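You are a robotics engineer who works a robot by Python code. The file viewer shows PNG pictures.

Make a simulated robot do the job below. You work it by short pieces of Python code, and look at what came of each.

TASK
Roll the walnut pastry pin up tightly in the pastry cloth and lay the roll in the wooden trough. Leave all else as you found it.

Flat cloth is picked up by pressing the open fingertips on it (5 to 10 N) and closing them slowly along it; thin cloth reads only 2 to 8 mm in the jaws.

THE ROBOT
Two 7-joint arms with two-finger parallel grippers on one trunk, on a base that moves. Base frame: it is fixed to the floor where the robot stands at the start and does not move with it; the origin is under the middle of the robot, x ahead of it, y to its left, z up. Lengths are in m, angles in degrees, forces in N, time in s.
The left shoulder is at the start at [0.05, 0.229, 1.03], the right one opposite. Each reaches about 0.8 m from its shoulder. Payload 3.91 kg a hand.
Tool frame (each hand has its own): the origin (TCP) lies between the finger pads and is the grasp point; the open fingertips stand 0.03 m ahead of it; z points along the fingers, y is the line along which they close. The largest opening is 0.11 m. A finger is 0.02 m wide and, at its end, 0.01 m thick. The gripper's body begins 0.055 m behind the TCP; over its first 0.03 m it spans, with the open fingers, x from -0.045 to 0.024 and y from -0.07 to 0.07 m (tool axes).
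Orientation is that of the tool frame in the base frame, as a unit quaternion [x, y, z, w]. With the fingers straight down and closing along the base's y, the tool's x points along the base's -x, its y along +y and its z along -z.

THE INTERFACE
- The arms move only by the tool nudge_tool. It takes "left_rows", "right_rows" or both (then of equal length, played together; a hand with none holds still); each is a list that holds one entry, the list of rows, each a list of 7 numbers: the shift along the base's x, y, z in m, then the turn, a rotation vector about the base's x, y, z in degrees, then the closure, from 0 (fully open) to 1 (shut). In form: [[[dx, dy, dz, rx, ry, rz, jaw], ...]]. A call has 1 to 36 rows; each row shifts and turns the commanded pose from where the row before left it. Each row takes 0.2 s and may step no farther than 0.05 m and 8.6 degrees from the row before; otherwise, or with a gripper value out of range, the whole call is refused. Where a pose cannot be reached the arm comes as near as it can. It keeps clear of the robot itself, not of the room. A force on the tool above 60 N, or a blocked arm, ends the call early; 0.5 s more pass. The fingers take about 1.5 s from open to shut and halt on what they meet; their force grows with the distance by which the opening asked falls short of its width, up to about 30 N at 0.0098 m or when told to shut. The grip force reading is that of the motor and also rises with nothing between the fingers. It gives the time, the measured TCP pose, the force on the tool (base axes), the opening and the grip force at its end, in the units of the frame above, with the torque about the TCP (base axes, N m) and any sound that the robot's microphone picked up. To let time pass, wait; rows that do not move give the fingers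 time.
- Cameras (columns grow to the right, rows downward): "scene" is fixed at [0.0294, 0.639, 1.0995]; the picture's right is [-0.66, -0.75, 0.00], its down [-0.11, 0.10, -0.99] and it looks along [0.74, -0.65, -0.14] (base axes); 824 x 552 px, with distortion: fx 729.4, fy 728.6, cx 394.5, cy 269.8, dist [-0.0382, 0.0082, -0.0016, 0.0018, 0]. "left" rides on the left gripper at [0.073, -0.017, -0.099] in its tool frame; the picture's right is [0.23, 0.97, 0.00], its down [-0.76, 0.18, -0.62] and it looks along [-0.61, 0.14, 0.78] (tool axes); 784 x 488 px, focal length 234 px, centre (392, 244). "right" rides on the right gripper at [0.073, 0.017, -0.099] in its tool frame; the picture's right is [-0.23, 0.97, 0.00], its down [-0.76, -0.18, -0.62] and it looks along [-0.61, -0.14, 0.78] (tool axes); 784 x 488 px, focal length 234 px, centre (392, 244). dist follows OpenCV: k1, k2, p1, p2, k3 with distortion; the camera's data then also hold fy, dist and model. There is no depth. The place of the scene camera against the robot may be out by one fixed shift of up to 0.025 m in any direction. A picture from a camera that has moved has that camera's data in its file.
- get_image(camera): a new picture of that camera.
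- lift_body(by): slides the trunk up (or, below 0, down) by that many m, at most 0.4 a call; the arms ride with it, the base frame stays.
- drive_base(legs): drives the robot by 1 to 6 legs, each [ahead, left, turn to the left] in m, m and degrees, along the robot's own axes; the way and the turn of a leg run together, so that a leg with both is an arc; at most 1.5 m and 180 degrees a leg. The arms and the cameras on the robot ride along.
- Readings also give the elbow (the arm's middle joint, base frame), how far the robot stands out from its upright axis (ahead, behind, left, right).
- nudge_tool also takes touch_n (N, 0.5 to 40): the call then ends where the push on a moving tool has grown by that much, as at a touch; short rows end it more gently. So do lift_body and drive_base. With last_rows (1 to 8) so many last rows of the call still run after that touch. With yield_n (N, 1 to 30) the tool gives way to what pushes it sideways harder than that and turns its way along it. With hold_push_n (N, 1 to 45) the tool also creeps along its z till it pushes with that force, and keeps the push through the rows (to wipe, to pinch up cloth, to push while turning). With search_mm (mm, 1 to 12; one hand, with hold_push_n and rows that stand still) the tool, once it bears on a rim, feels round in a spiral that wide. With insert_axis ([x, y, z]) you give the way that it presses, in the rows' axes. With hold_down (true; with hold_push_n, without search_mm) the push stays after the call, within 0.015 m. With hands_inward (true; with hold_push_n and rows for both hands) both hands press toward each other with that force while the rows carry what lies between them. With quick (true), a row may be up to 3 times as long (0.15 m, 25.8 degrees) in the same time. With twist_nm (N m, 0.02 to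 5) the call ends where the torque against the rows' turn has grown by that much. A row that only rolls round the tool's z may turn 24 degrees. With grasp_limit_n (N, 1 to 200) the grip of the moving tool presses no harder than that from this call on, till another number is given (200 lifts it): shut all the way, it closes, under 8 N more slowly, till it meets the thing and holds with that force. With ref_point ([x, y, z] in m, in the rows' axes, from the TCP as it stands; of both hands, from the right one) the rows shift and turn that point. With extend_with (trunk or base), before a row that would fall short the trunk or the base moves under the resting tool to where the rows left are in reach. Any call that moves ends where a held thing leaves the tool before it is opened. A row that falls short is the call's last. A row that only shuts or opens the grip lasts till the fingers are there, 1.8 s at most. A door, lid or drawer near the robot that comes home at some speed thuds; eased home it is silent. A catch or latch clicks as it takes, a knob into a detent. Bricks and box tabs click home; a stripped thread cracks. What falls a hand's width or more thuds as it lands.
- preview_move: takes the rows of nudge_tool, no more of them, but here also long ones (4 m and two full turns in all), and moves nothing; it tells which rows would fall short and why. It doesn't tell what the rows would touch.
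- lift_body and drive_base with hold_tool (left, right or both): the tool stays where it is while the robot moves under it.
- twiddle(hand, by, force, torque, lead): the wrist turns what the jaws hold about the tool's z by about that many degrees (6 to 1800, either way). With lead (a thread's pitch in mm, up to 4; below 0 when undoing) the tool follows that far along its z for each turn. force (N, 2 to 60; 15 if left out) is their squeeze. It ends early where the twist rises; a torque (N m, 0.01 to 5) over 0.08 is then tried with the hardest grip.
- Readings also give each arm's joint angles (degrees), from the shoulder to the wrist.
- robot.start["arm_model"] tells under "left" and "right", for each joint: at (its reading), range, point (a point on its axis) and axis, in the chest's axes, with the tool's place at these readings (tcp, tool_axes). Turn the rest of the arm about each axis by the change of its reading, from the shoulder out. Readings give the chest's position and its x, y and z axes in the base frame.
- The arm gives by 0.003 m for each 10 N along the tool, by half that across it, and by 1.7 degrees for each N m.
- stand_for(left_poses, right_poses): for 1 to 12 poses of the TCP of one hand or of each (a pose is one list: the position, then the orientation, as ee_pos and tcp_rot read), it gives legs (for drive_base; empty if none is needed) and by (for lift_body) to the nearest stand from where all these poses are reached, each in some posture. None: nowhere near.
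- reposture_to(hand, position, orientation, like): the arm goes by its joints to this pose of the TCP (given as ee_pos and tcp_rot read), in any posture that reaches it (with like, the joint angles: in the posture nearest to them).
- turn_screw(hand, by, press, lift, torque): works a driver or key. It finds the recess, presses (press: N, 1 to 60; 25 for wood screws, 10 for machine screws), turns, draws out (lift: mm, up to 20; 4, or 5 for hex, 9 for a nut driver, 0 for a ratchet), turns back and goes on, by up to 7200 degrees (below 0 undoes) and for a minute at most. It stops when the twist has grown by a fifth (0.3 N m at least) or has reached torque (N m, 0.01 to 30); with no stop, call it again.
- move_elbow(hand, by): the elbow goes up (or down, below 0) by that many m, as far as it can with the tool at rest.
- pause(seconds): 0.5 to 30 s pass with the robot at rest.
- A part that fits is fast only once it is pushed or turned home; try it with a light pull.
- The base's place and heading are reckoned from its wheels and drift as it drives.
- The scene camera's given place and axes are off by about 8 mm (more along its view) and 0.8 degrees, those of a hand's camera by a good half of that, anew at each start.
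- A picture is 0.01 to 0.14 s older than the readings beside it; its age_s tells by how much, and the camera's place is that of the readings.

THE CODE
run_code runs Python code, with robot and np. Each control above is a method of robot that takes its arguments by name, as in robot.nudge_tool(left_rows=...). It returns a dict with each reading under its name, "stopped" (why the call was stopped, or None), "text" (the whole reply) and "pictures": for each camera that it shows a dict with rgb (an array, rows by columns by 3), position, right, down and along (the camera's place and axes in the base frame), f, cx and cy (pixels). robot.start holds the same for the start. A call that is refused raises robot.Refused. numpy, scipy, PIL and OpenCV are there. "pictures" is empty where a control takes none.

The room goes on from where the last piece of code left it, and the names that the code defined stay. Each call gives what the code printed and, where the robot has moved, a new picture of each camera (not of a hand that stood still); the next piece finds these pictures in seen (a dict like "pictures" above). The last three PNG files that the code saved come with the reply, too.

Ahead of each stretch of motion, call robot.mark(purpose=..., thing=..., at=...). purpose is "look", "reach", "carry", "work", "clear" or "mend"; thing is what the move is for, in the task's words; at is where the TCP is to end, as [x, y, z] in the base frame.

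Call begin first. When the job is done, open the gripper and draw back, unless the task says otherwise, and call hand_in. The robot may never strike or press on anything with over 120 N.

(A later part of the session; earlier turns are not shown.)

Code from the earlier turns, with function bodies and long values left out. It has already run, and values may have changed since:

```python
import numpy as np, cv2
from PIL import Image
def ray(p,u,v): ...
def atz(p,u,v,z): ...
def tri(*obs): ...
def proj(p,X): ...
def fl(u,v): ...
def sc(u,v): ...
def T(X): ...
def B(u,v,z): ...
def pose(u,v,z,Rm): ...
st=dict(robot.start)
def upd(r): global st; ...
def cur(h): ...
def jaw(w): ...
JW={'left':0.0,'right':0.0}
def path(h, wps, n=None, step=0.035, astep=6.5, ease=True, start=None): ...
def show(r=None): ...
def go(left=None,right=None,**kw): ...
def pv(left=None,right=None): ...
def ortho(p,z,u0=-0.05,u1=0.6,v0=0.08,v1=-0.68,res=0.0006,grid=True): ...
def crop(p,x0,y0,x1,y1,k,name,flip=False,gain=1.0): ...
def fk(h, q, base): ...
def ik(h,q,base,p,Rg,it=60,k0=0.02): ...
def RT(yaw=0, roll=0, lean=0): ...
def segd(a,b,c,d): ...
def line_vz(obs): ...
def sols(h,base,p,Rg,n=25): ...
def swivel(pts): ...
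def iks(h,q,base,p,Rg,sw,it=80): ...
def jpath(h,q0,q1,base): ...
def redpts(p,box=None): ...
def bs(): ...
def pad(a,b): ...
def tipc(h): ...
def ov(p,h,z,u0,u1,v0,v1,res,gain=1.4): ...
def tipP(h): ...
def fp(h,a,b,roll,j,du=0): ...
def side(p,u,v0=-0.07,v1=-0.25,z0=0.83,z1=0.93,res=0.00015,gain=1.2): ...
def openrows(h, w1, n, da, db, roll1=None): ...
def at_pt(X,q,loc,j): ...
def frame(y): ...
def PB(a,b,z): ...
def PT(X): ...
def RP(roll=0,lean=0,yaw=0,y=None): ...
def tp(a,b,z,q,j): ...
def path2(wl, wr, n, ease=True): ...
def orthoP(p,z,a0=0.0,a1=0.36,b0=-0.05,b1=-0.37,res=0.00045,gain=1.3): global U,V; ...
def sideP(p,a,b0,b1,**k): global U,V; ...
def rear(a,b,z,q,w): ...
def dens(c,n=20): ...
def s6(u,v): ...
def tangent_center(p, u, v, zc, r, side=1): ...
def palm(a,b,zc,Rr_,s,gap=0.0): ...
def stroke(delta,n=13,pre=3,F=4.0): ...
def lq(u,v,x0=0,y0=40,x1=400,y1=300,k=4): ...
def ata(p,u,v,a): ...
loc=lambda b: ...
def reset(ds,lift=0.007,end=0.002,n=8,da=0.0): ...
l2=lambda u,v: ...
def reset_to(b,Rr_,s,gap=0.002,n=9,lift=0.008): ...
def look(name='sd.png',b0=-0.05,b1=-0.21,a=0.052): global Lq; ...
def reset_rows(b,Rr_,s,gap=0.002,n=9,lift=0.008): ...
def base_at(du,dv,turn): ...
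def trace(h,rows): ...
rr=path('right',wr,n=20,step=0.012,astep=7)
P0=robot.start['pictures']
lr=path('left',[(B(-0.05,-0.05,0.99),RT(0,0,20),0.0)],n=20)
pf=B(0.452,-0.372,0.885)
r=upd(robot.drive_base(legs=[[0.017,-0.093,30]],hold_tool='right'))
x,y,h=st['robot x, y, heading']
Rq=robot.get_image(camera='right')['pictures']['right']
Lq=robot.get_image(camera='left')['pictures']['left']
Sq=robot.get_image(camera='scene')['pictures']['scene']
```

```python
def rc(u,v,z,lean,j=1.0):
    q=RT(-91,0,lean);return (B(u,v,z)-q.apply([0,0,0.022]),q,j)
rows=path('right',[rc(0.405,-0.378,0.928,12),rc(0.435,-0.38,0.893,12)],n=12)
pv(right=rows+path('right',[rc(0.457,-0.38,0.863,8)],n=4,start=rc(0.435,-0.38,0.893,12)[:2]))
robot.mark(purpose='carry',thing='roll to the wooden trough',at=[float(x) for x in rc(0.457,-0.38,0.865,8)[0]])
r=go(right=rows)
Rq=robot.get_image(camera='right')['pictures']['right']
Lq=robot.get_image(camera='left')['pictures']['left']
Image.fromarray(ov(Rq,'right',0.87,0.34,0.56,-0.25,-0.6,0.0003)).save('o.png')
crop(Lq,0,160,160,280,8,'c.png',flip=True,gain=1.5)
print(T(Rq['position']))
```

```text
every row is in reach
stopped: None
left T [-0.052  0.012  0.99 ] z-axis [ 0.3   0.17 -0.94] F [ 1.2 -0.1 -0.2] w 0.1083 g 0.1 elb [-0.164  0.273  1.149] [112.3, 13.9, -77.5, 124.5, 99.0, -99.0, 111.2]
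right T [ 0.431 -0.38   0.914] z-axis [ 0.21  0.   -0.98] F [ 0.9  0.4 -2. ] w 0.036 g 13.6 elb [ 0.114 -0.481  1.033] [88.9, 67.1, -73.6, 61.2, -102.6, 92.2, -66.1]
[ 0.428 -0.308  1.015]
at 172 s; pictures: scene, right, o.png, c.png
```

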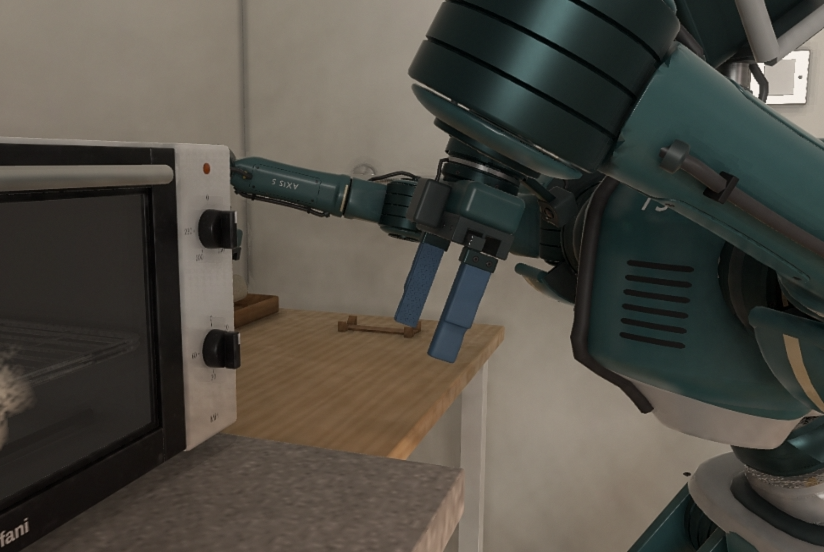

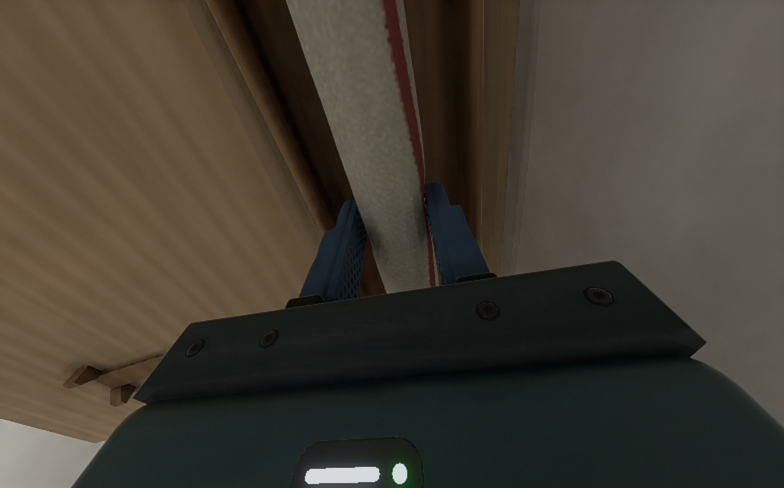

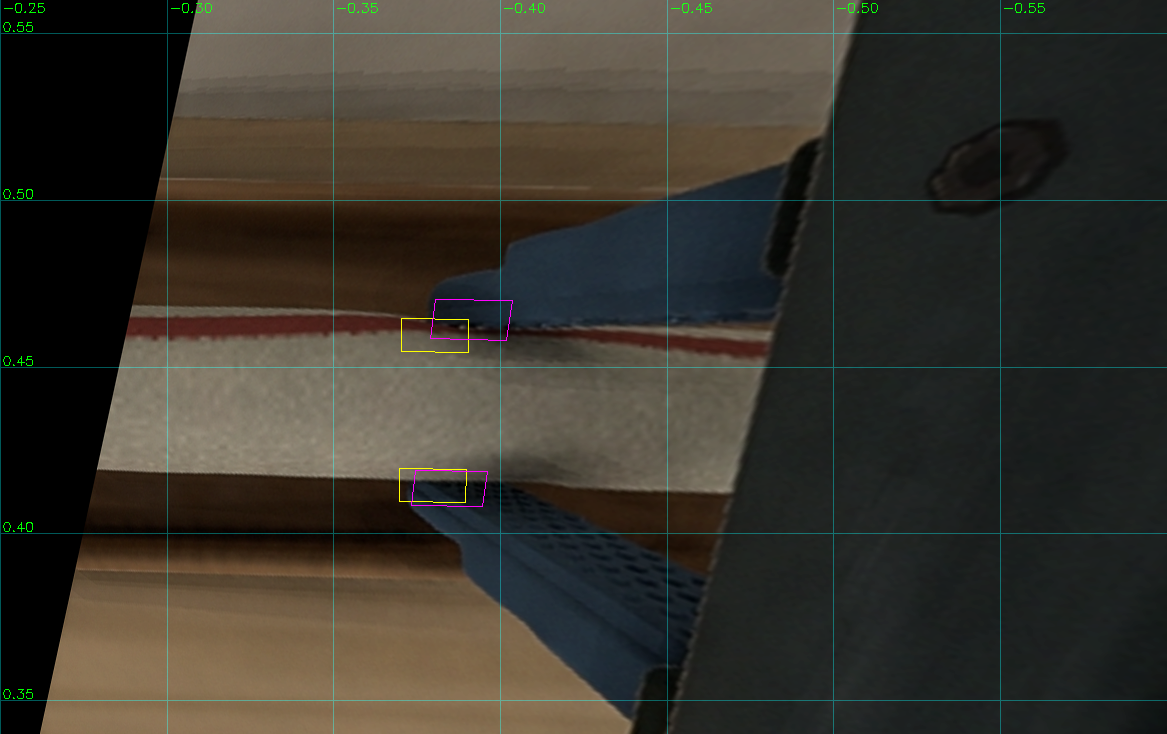

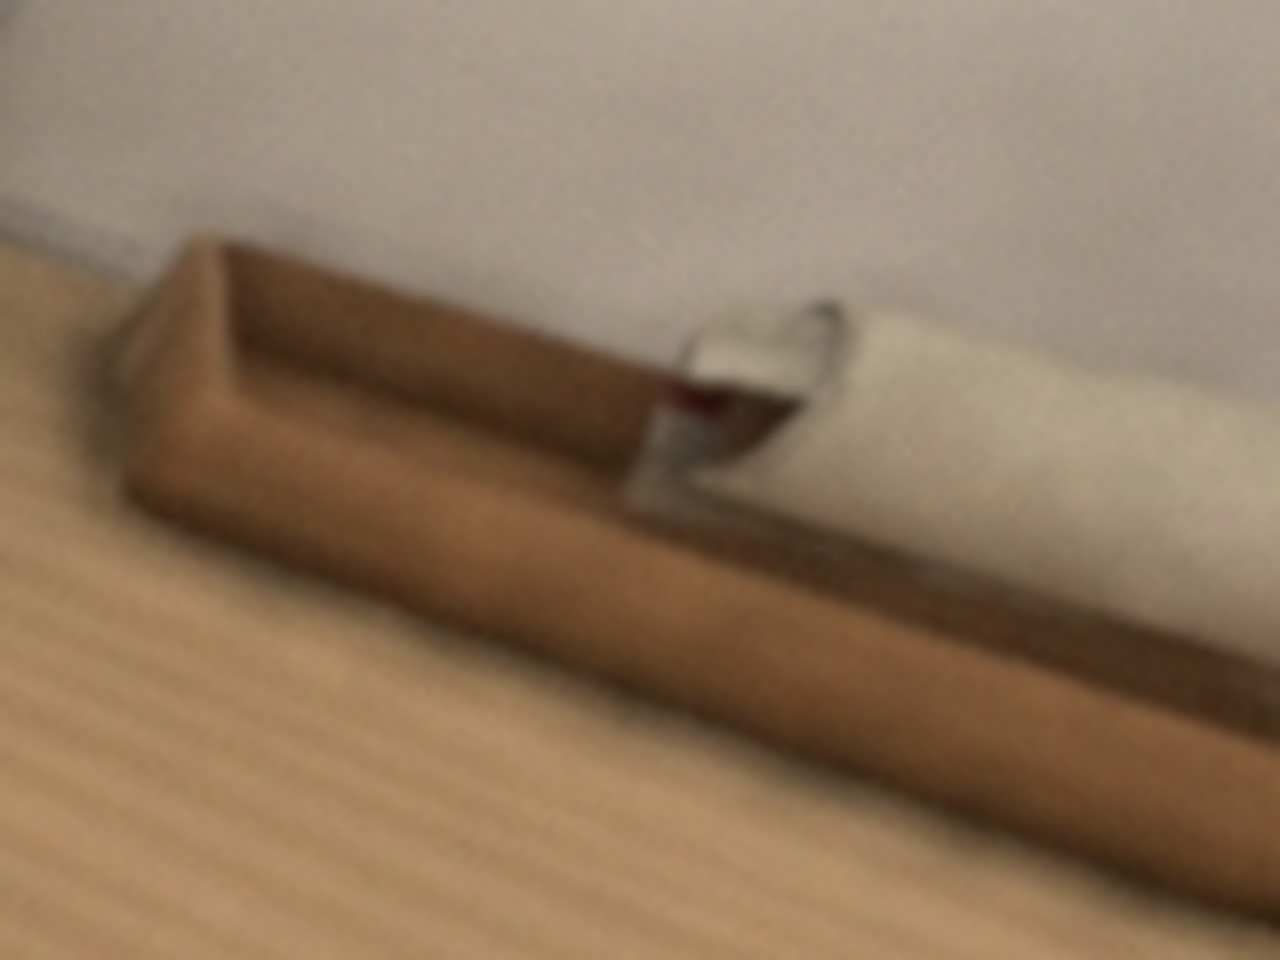

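```python
rows=path('right',[rc(0.434,-0.378,0.880,12),rc(0.444,-0.378,0.8735,10),rc(0.453,-0.378,0.868,8),rc(0.454,-0.378,0.859,8)],n=14,step=0.005,astep=10)
r=go(right=rows,touch_n=3)
p,q=cur('right');print('roll centre',T(p+q.apply([0,0,0.022])),st.get('right_wrist_torque'))
Rq=robot.get_image(camera='right')['pictures']['right']
Lq=robot.get_image(camera='left')['pictures']['left']
Image.fromarray(ov(Rq,'right',0.865,0.34,0.56,-0.25,-0.6,0.0003,gain=1.8)).save('o.png')
crop(Lq,0,160,160,280,8,'c.png',flip=True,gain=1.5)
```

```text
stopped: stopped in row 14 (right hand): the force on the tool changed by as much as was asked; the commanded pose now lies on the row's line, as far along as the tool got
left T [-0.052  0.012  0.99 ] z-axis [ 0.3   0.17 -0.94] F [ 0.3  0.5 -0.5] w 0.1083 g 0.0 elb [-0.164  0.273  1.149] [112.3, 13.9, -77.5, 124.5, 99.0, -99.0, 111.2]
right T [ 0.451 -0.377  0.888] z-axis [ 0.15 -0.   -0.99] F [-0.7  1.2 -0.2] w 0.036 g 13.5 elb [ 0.134 -0.445  1.029] [88.0, 60.1, -74.6, 48.1, -102.8, 91.6, -71.6]
roll centre [ 0.454 -0.377  0.866] [-0.01, 0.01, -0.02]
at 176 s; pictures: scene, right, o.png, c.png
```

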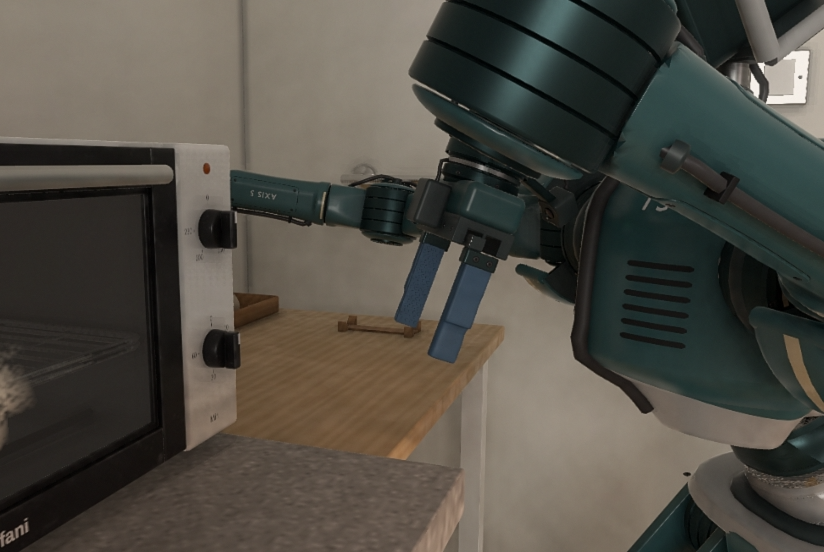

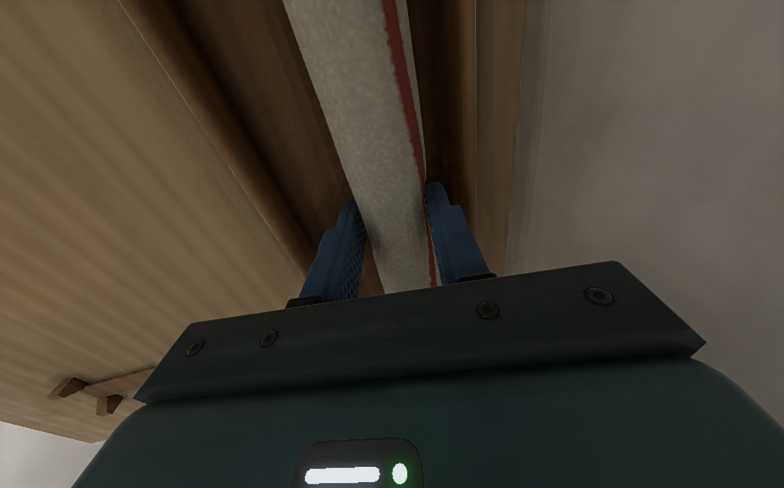

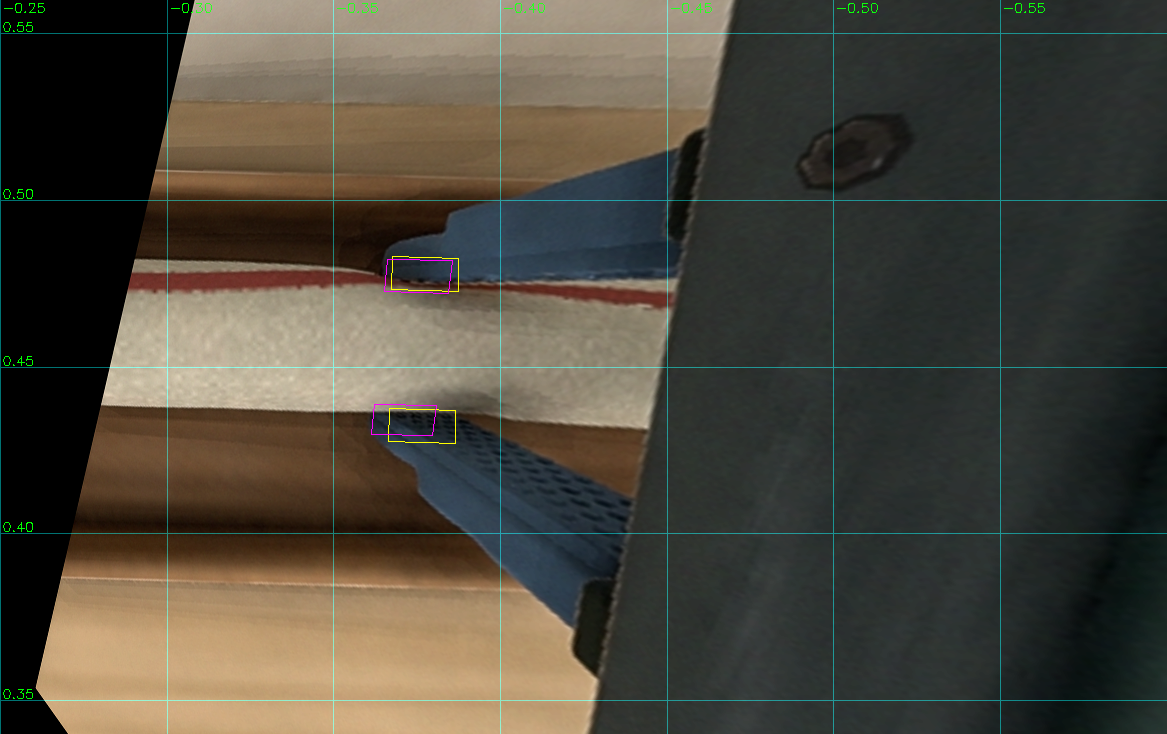

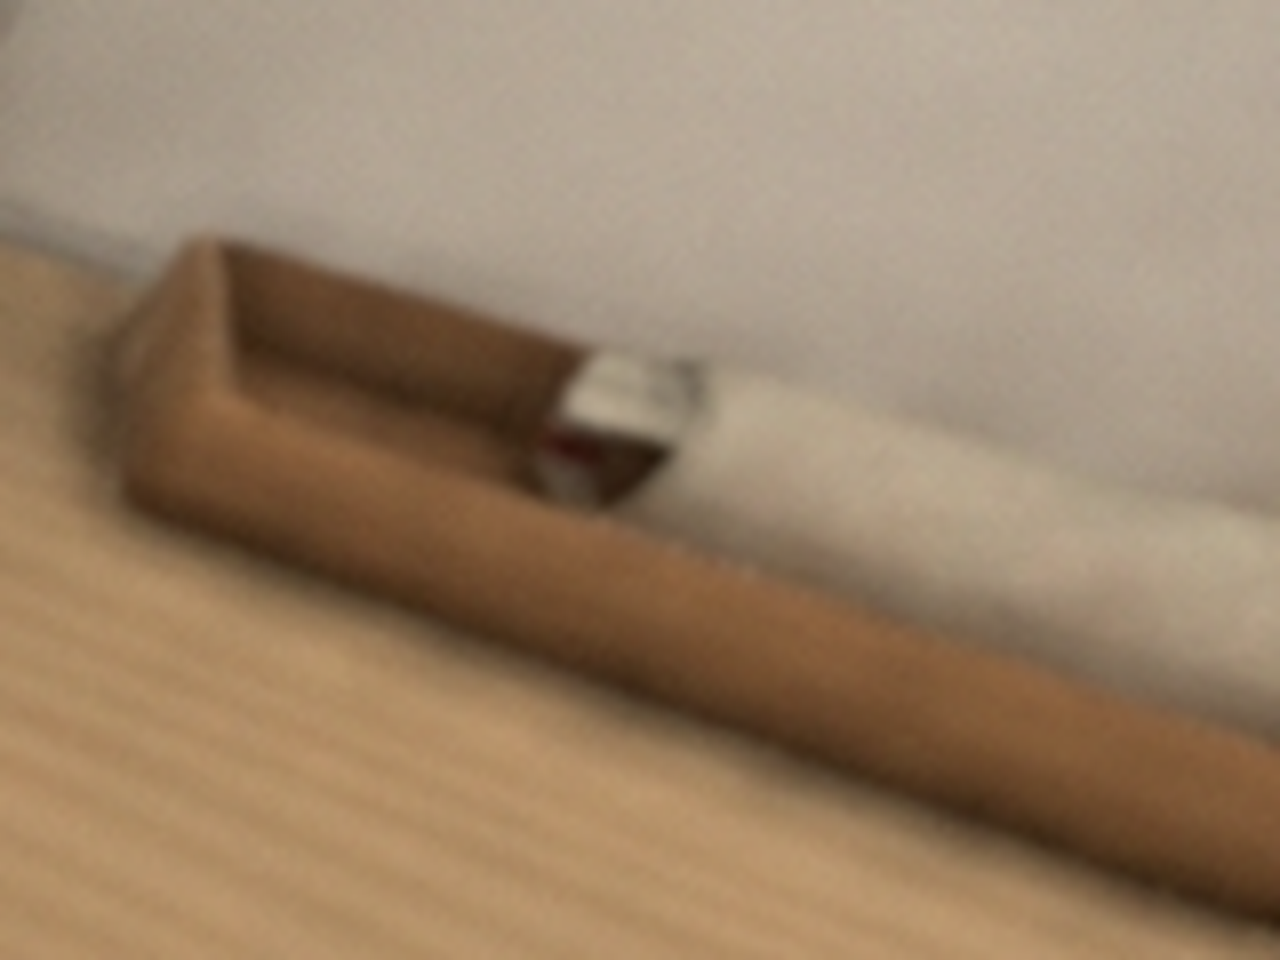

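```python
p,q=cur('right');jr=jaw(0.05)
pe=B(0.33,-0.28,1.02)
JW['right']=jr
up=-q.apply([0,0,1])
rows=[[0,0,0,0,0,0,jr],[0,0,0,0,0,0,jr]]+path('right',[(p+up*0.018,q,jr),(p+up*0.045,q,jr),(p+up*0.085+0.2*(pe-p)*np.array([1,1,0]),RT(-91,0,10),jaw(0.07)),(pe,RT(-91,0,18),0.0)],n=13,step=0.02)
pv(right=rows)
robot.mark(purpose='clear',thing='roll in the wooden trough',at=[float(x) for x in pe])
r=go(right=rows)
Rq=robot.get_image(camera='right')['pictures']['right']
Lq=robot.get_image(camera='left')['pictures']['left']
Image.fromarray(np.clip(ortho(Rq,0.866,0.33,0.57,-0.12,-0.62,0.00035)*1.6,0,255).astype(np.uint8)).save('o.png')
crop(Lq,0,160,160,280,8,'c.png',flip=True,gain=1.5)
```

```text
every row is in reach
stopped: None
left T [-0.052  0.012  0.99 ] z-axis [ 0.3   0.17 -0.94] F [-0.3 -1.  -0.8] w 0.1083 g 0.2 elb [-0.164  0.273  1.149] [112.3, 13.9, -77.5, 124.5, 99.0, -99.0, 111.2]
right T [ 0.331 -0.282  1.02 ] z-axis [ 0.3  -0.   -0.95] F [-0.1 -0.5  0.7] w 0.1083 g 0.0 elb [ 0.108 -0.491  1.057] [97.7, 68.4, -68.3, 92.3, -100.9, 107.9, -39.4]
at 179 s; pictures: scene, right, o.png, c.png
```

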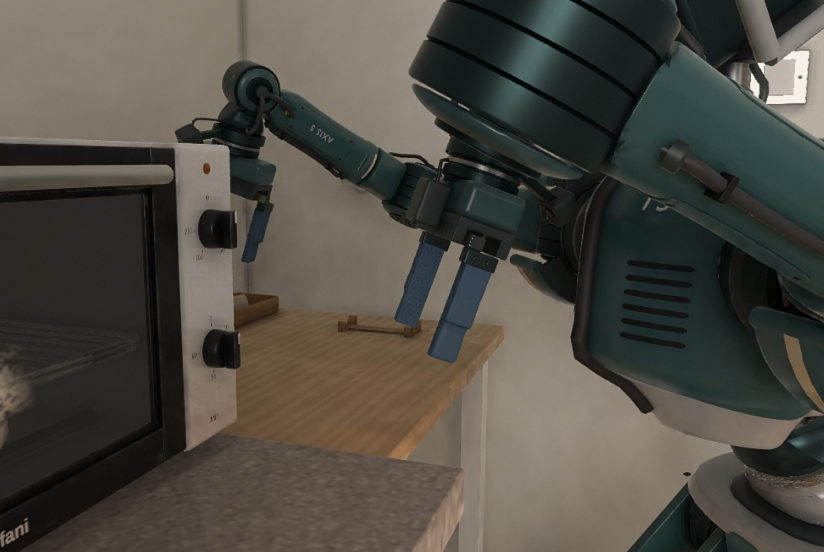

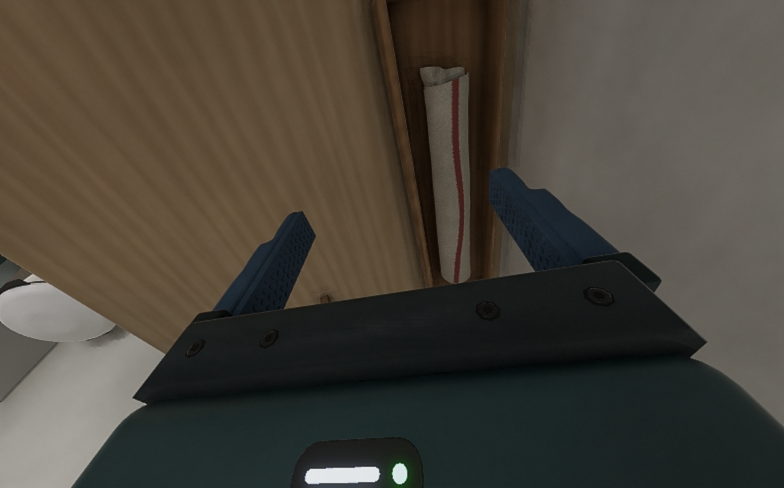

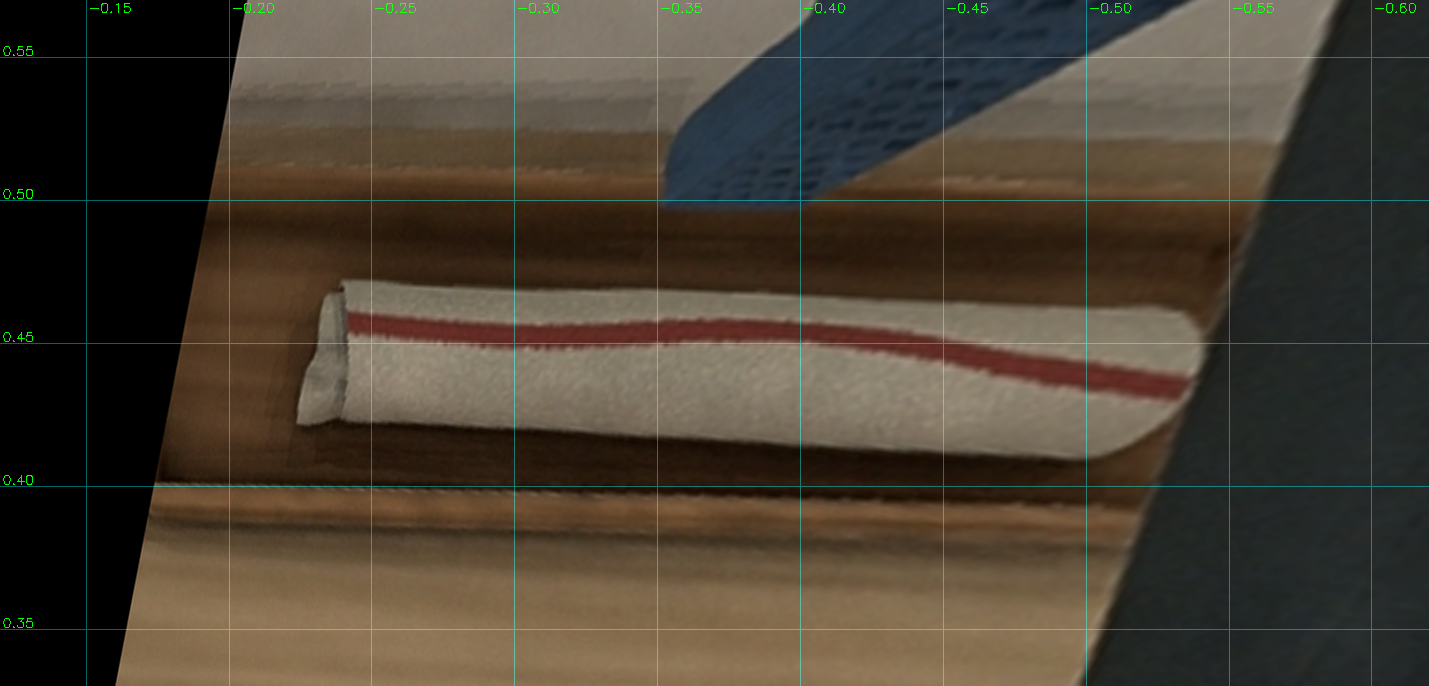

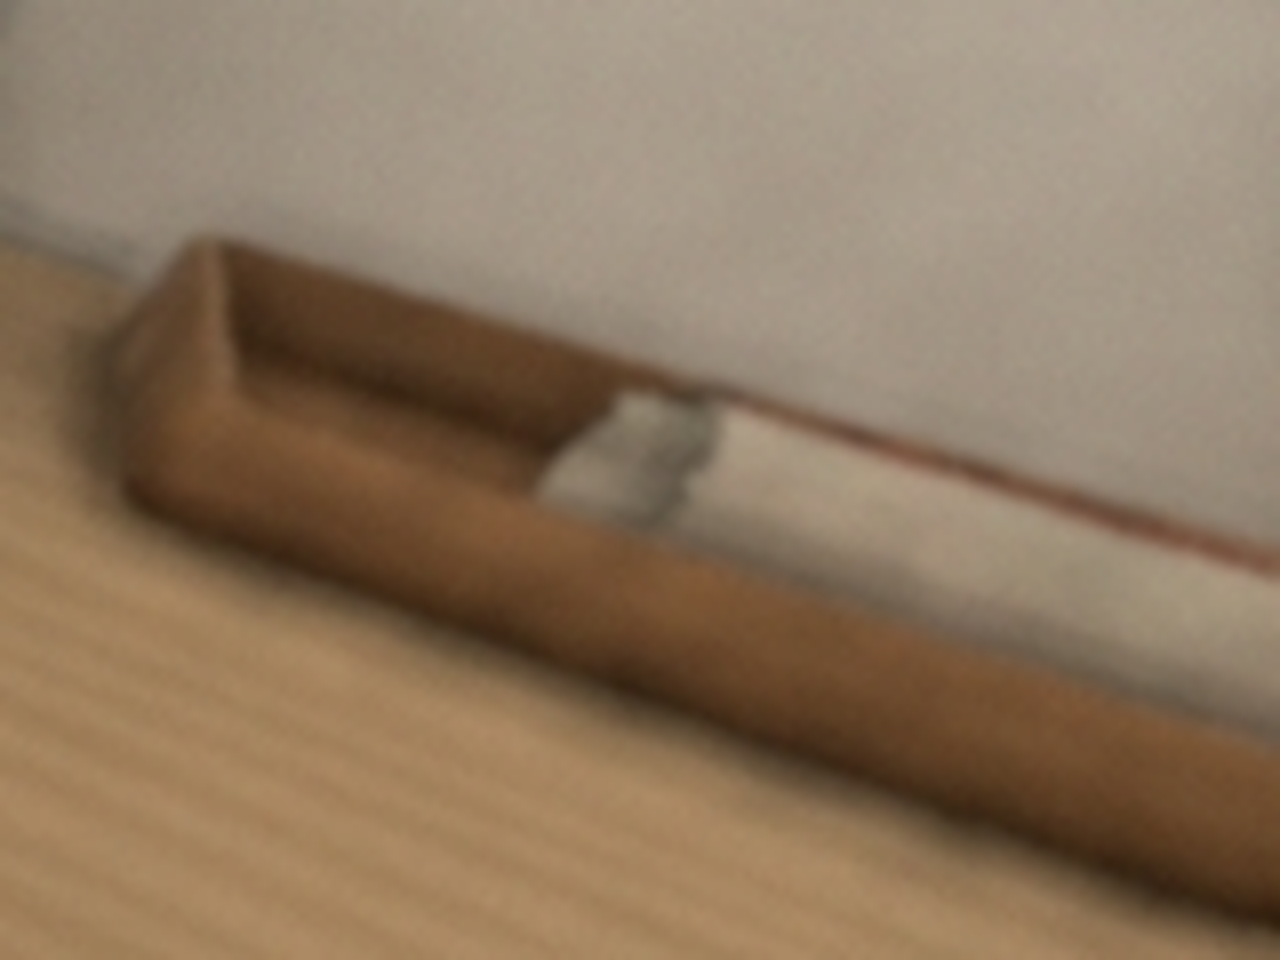

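```python
Ra=Rq
r=upd(robot.pause(seconds=4))
Rq=robot.get_image(camera='right')['pictures']['right']
Sq=robot.get_image(camera='scene')['pictures']['scene']
f=lambda p:np.clip(ortho(p,0.866,0.36,0.54,-0.15,-0.60,0.00035)*1.7,0,255).astype(np.uint8)
Image.fromarray(np.vstack([f(Ra),f(Rq)])).save('o.png')
g=lambda p:np.clip(p['rgb'][130:480,0:560]*1.3,0,255).astype(np.uint8)
Image.fromarray(np.vstack([g(P0['scene']),g(Sq)])).resize((1120,1400),Image.LANCZOS).save('s.png')
crop(Rq,380,40,520,300,5,'c.png',gain=1.8)
show()
```

```text
left T [-0.052  0.012  0.99 ] z-axis [ 0.3   0.17 -0.94] F [-0.1 -0.3  0.2] w 0.1083 g 0.1 elb [-0.164  0.273  1.149] [112.3, 13.9, -77.5, 124.5, 99.0, -99.0, 111.2]
right T [ 0.331 -0.282  1.02 ] z-axis [ 0.3   0.   -0.95] F [ 0.1 -0.4  0.3] w 0.1083 g 0.0 elb [ 0.11  -0.49   1.055] [97.7, 68.4, -68.3, 92.1, -100.8, 107.9, -39.6]
at 183 s; pictures: scene, o.png, s.png, c.png
```

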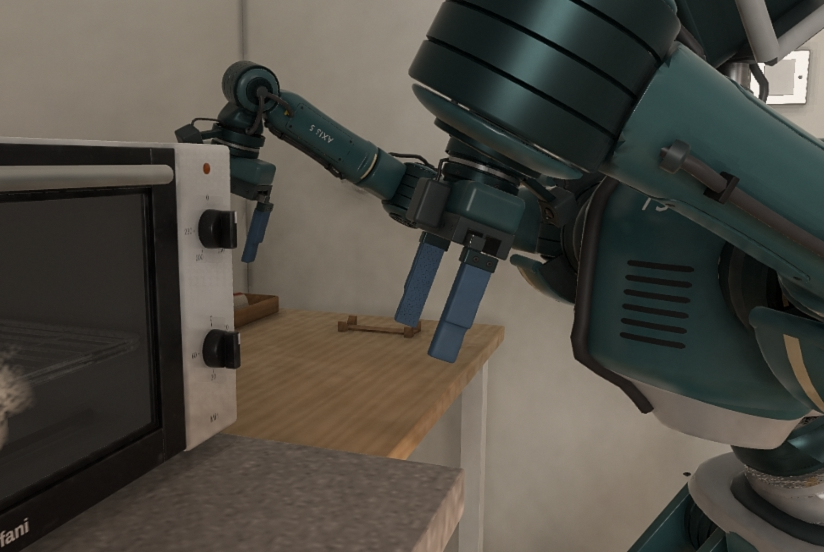

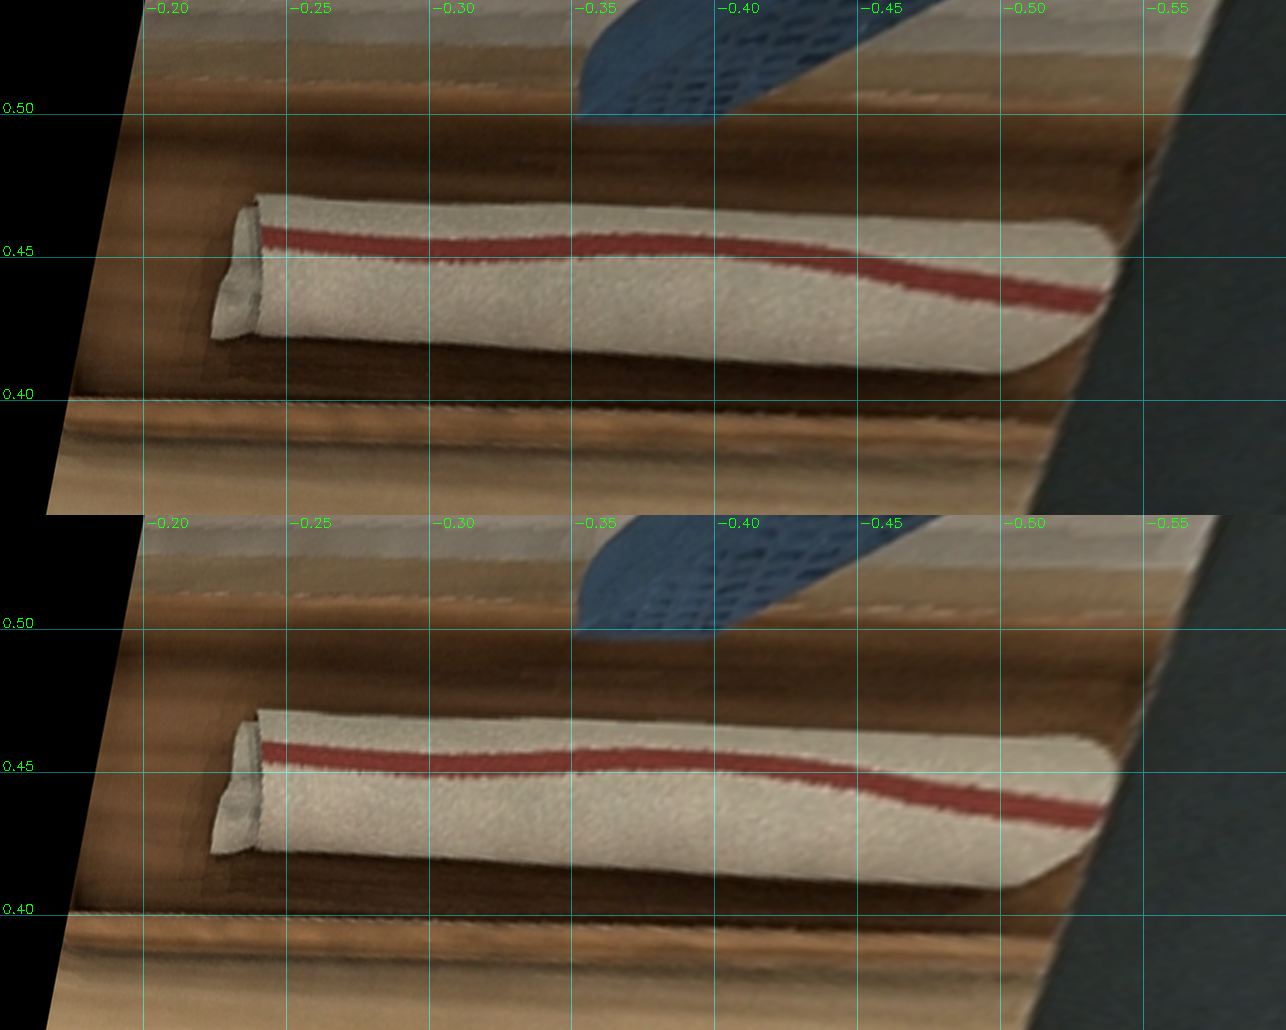

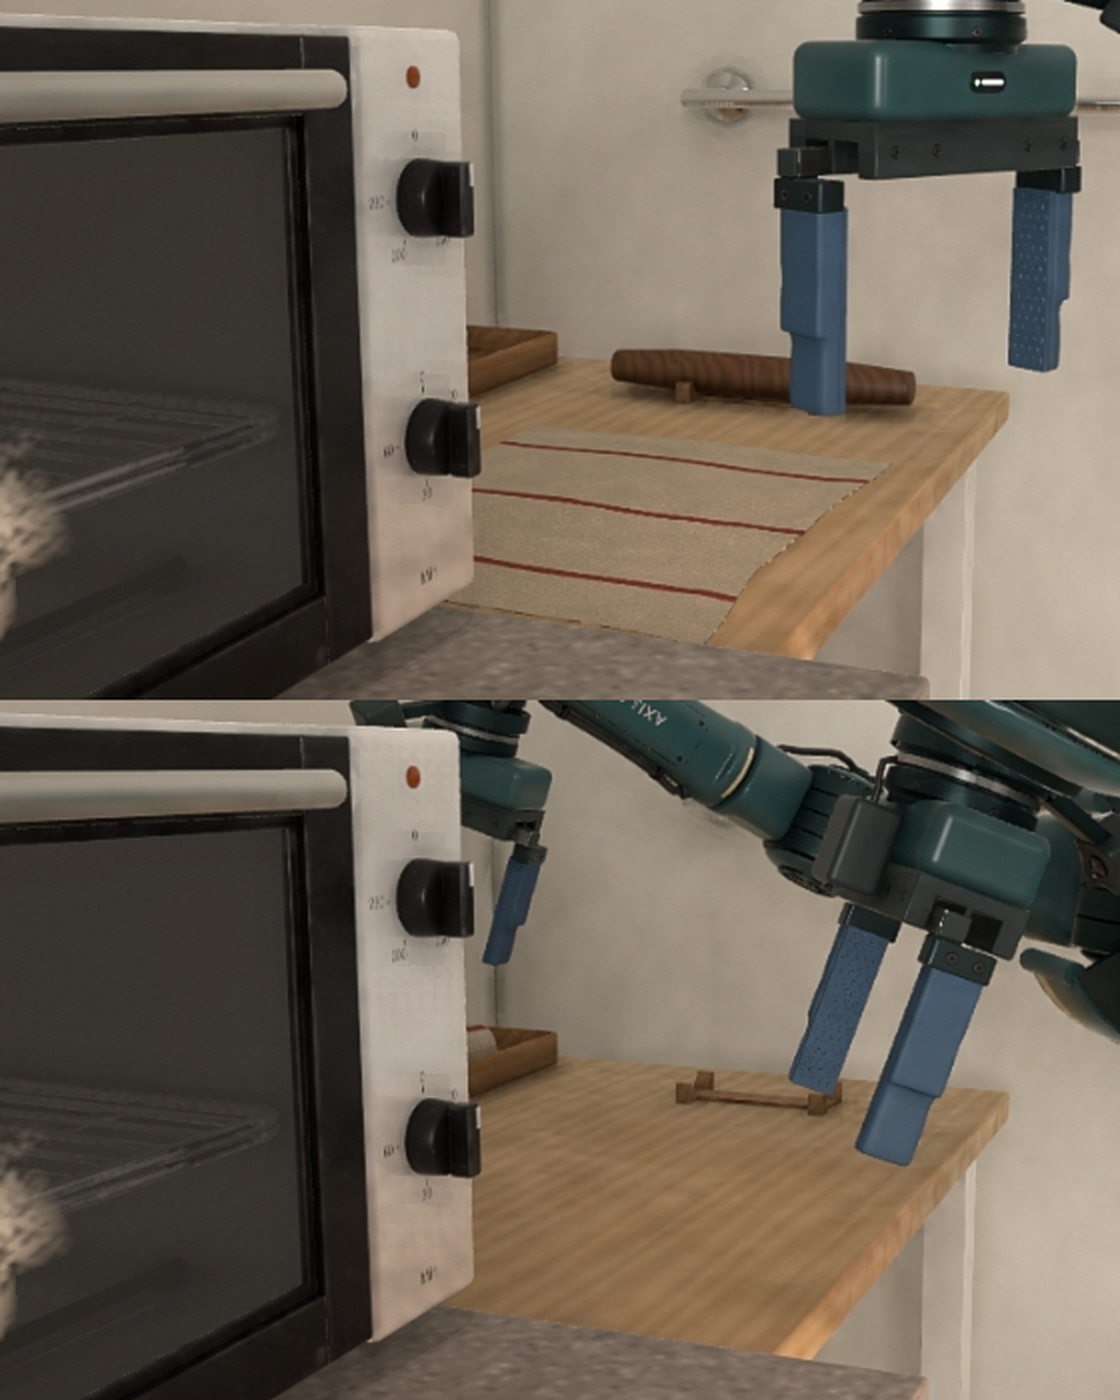

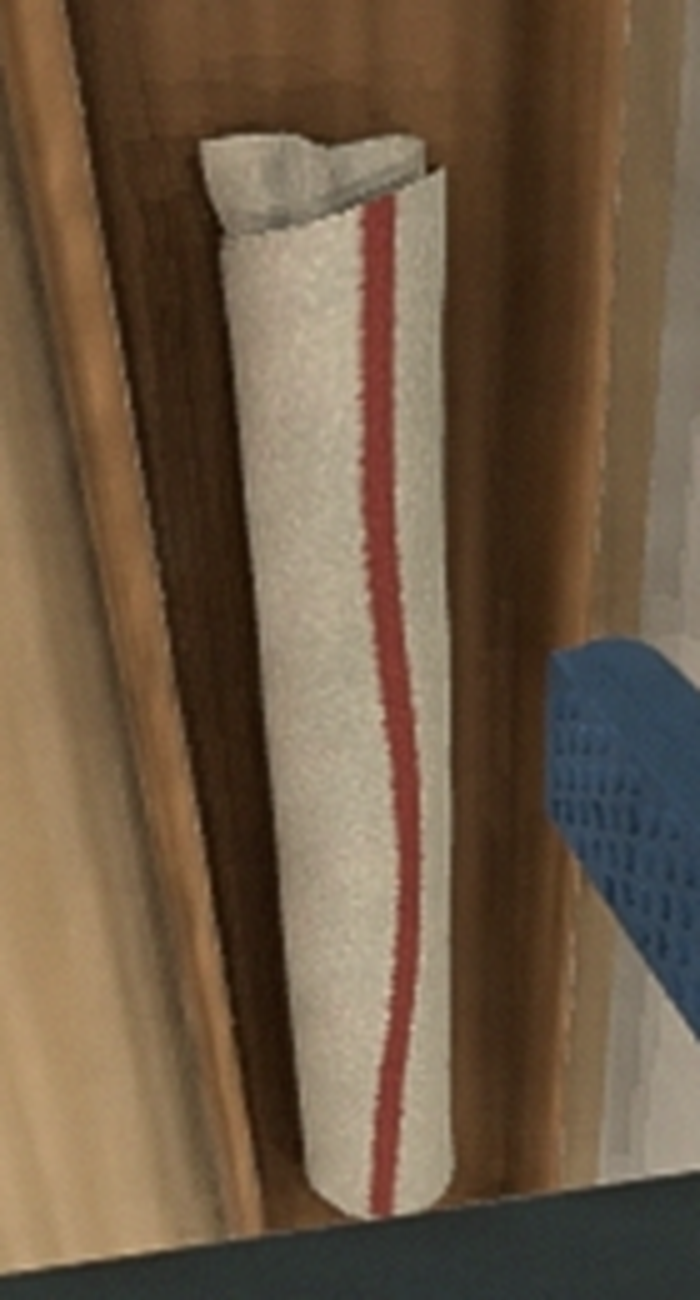

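Request:
hand_in()

```text
Handed in.
```

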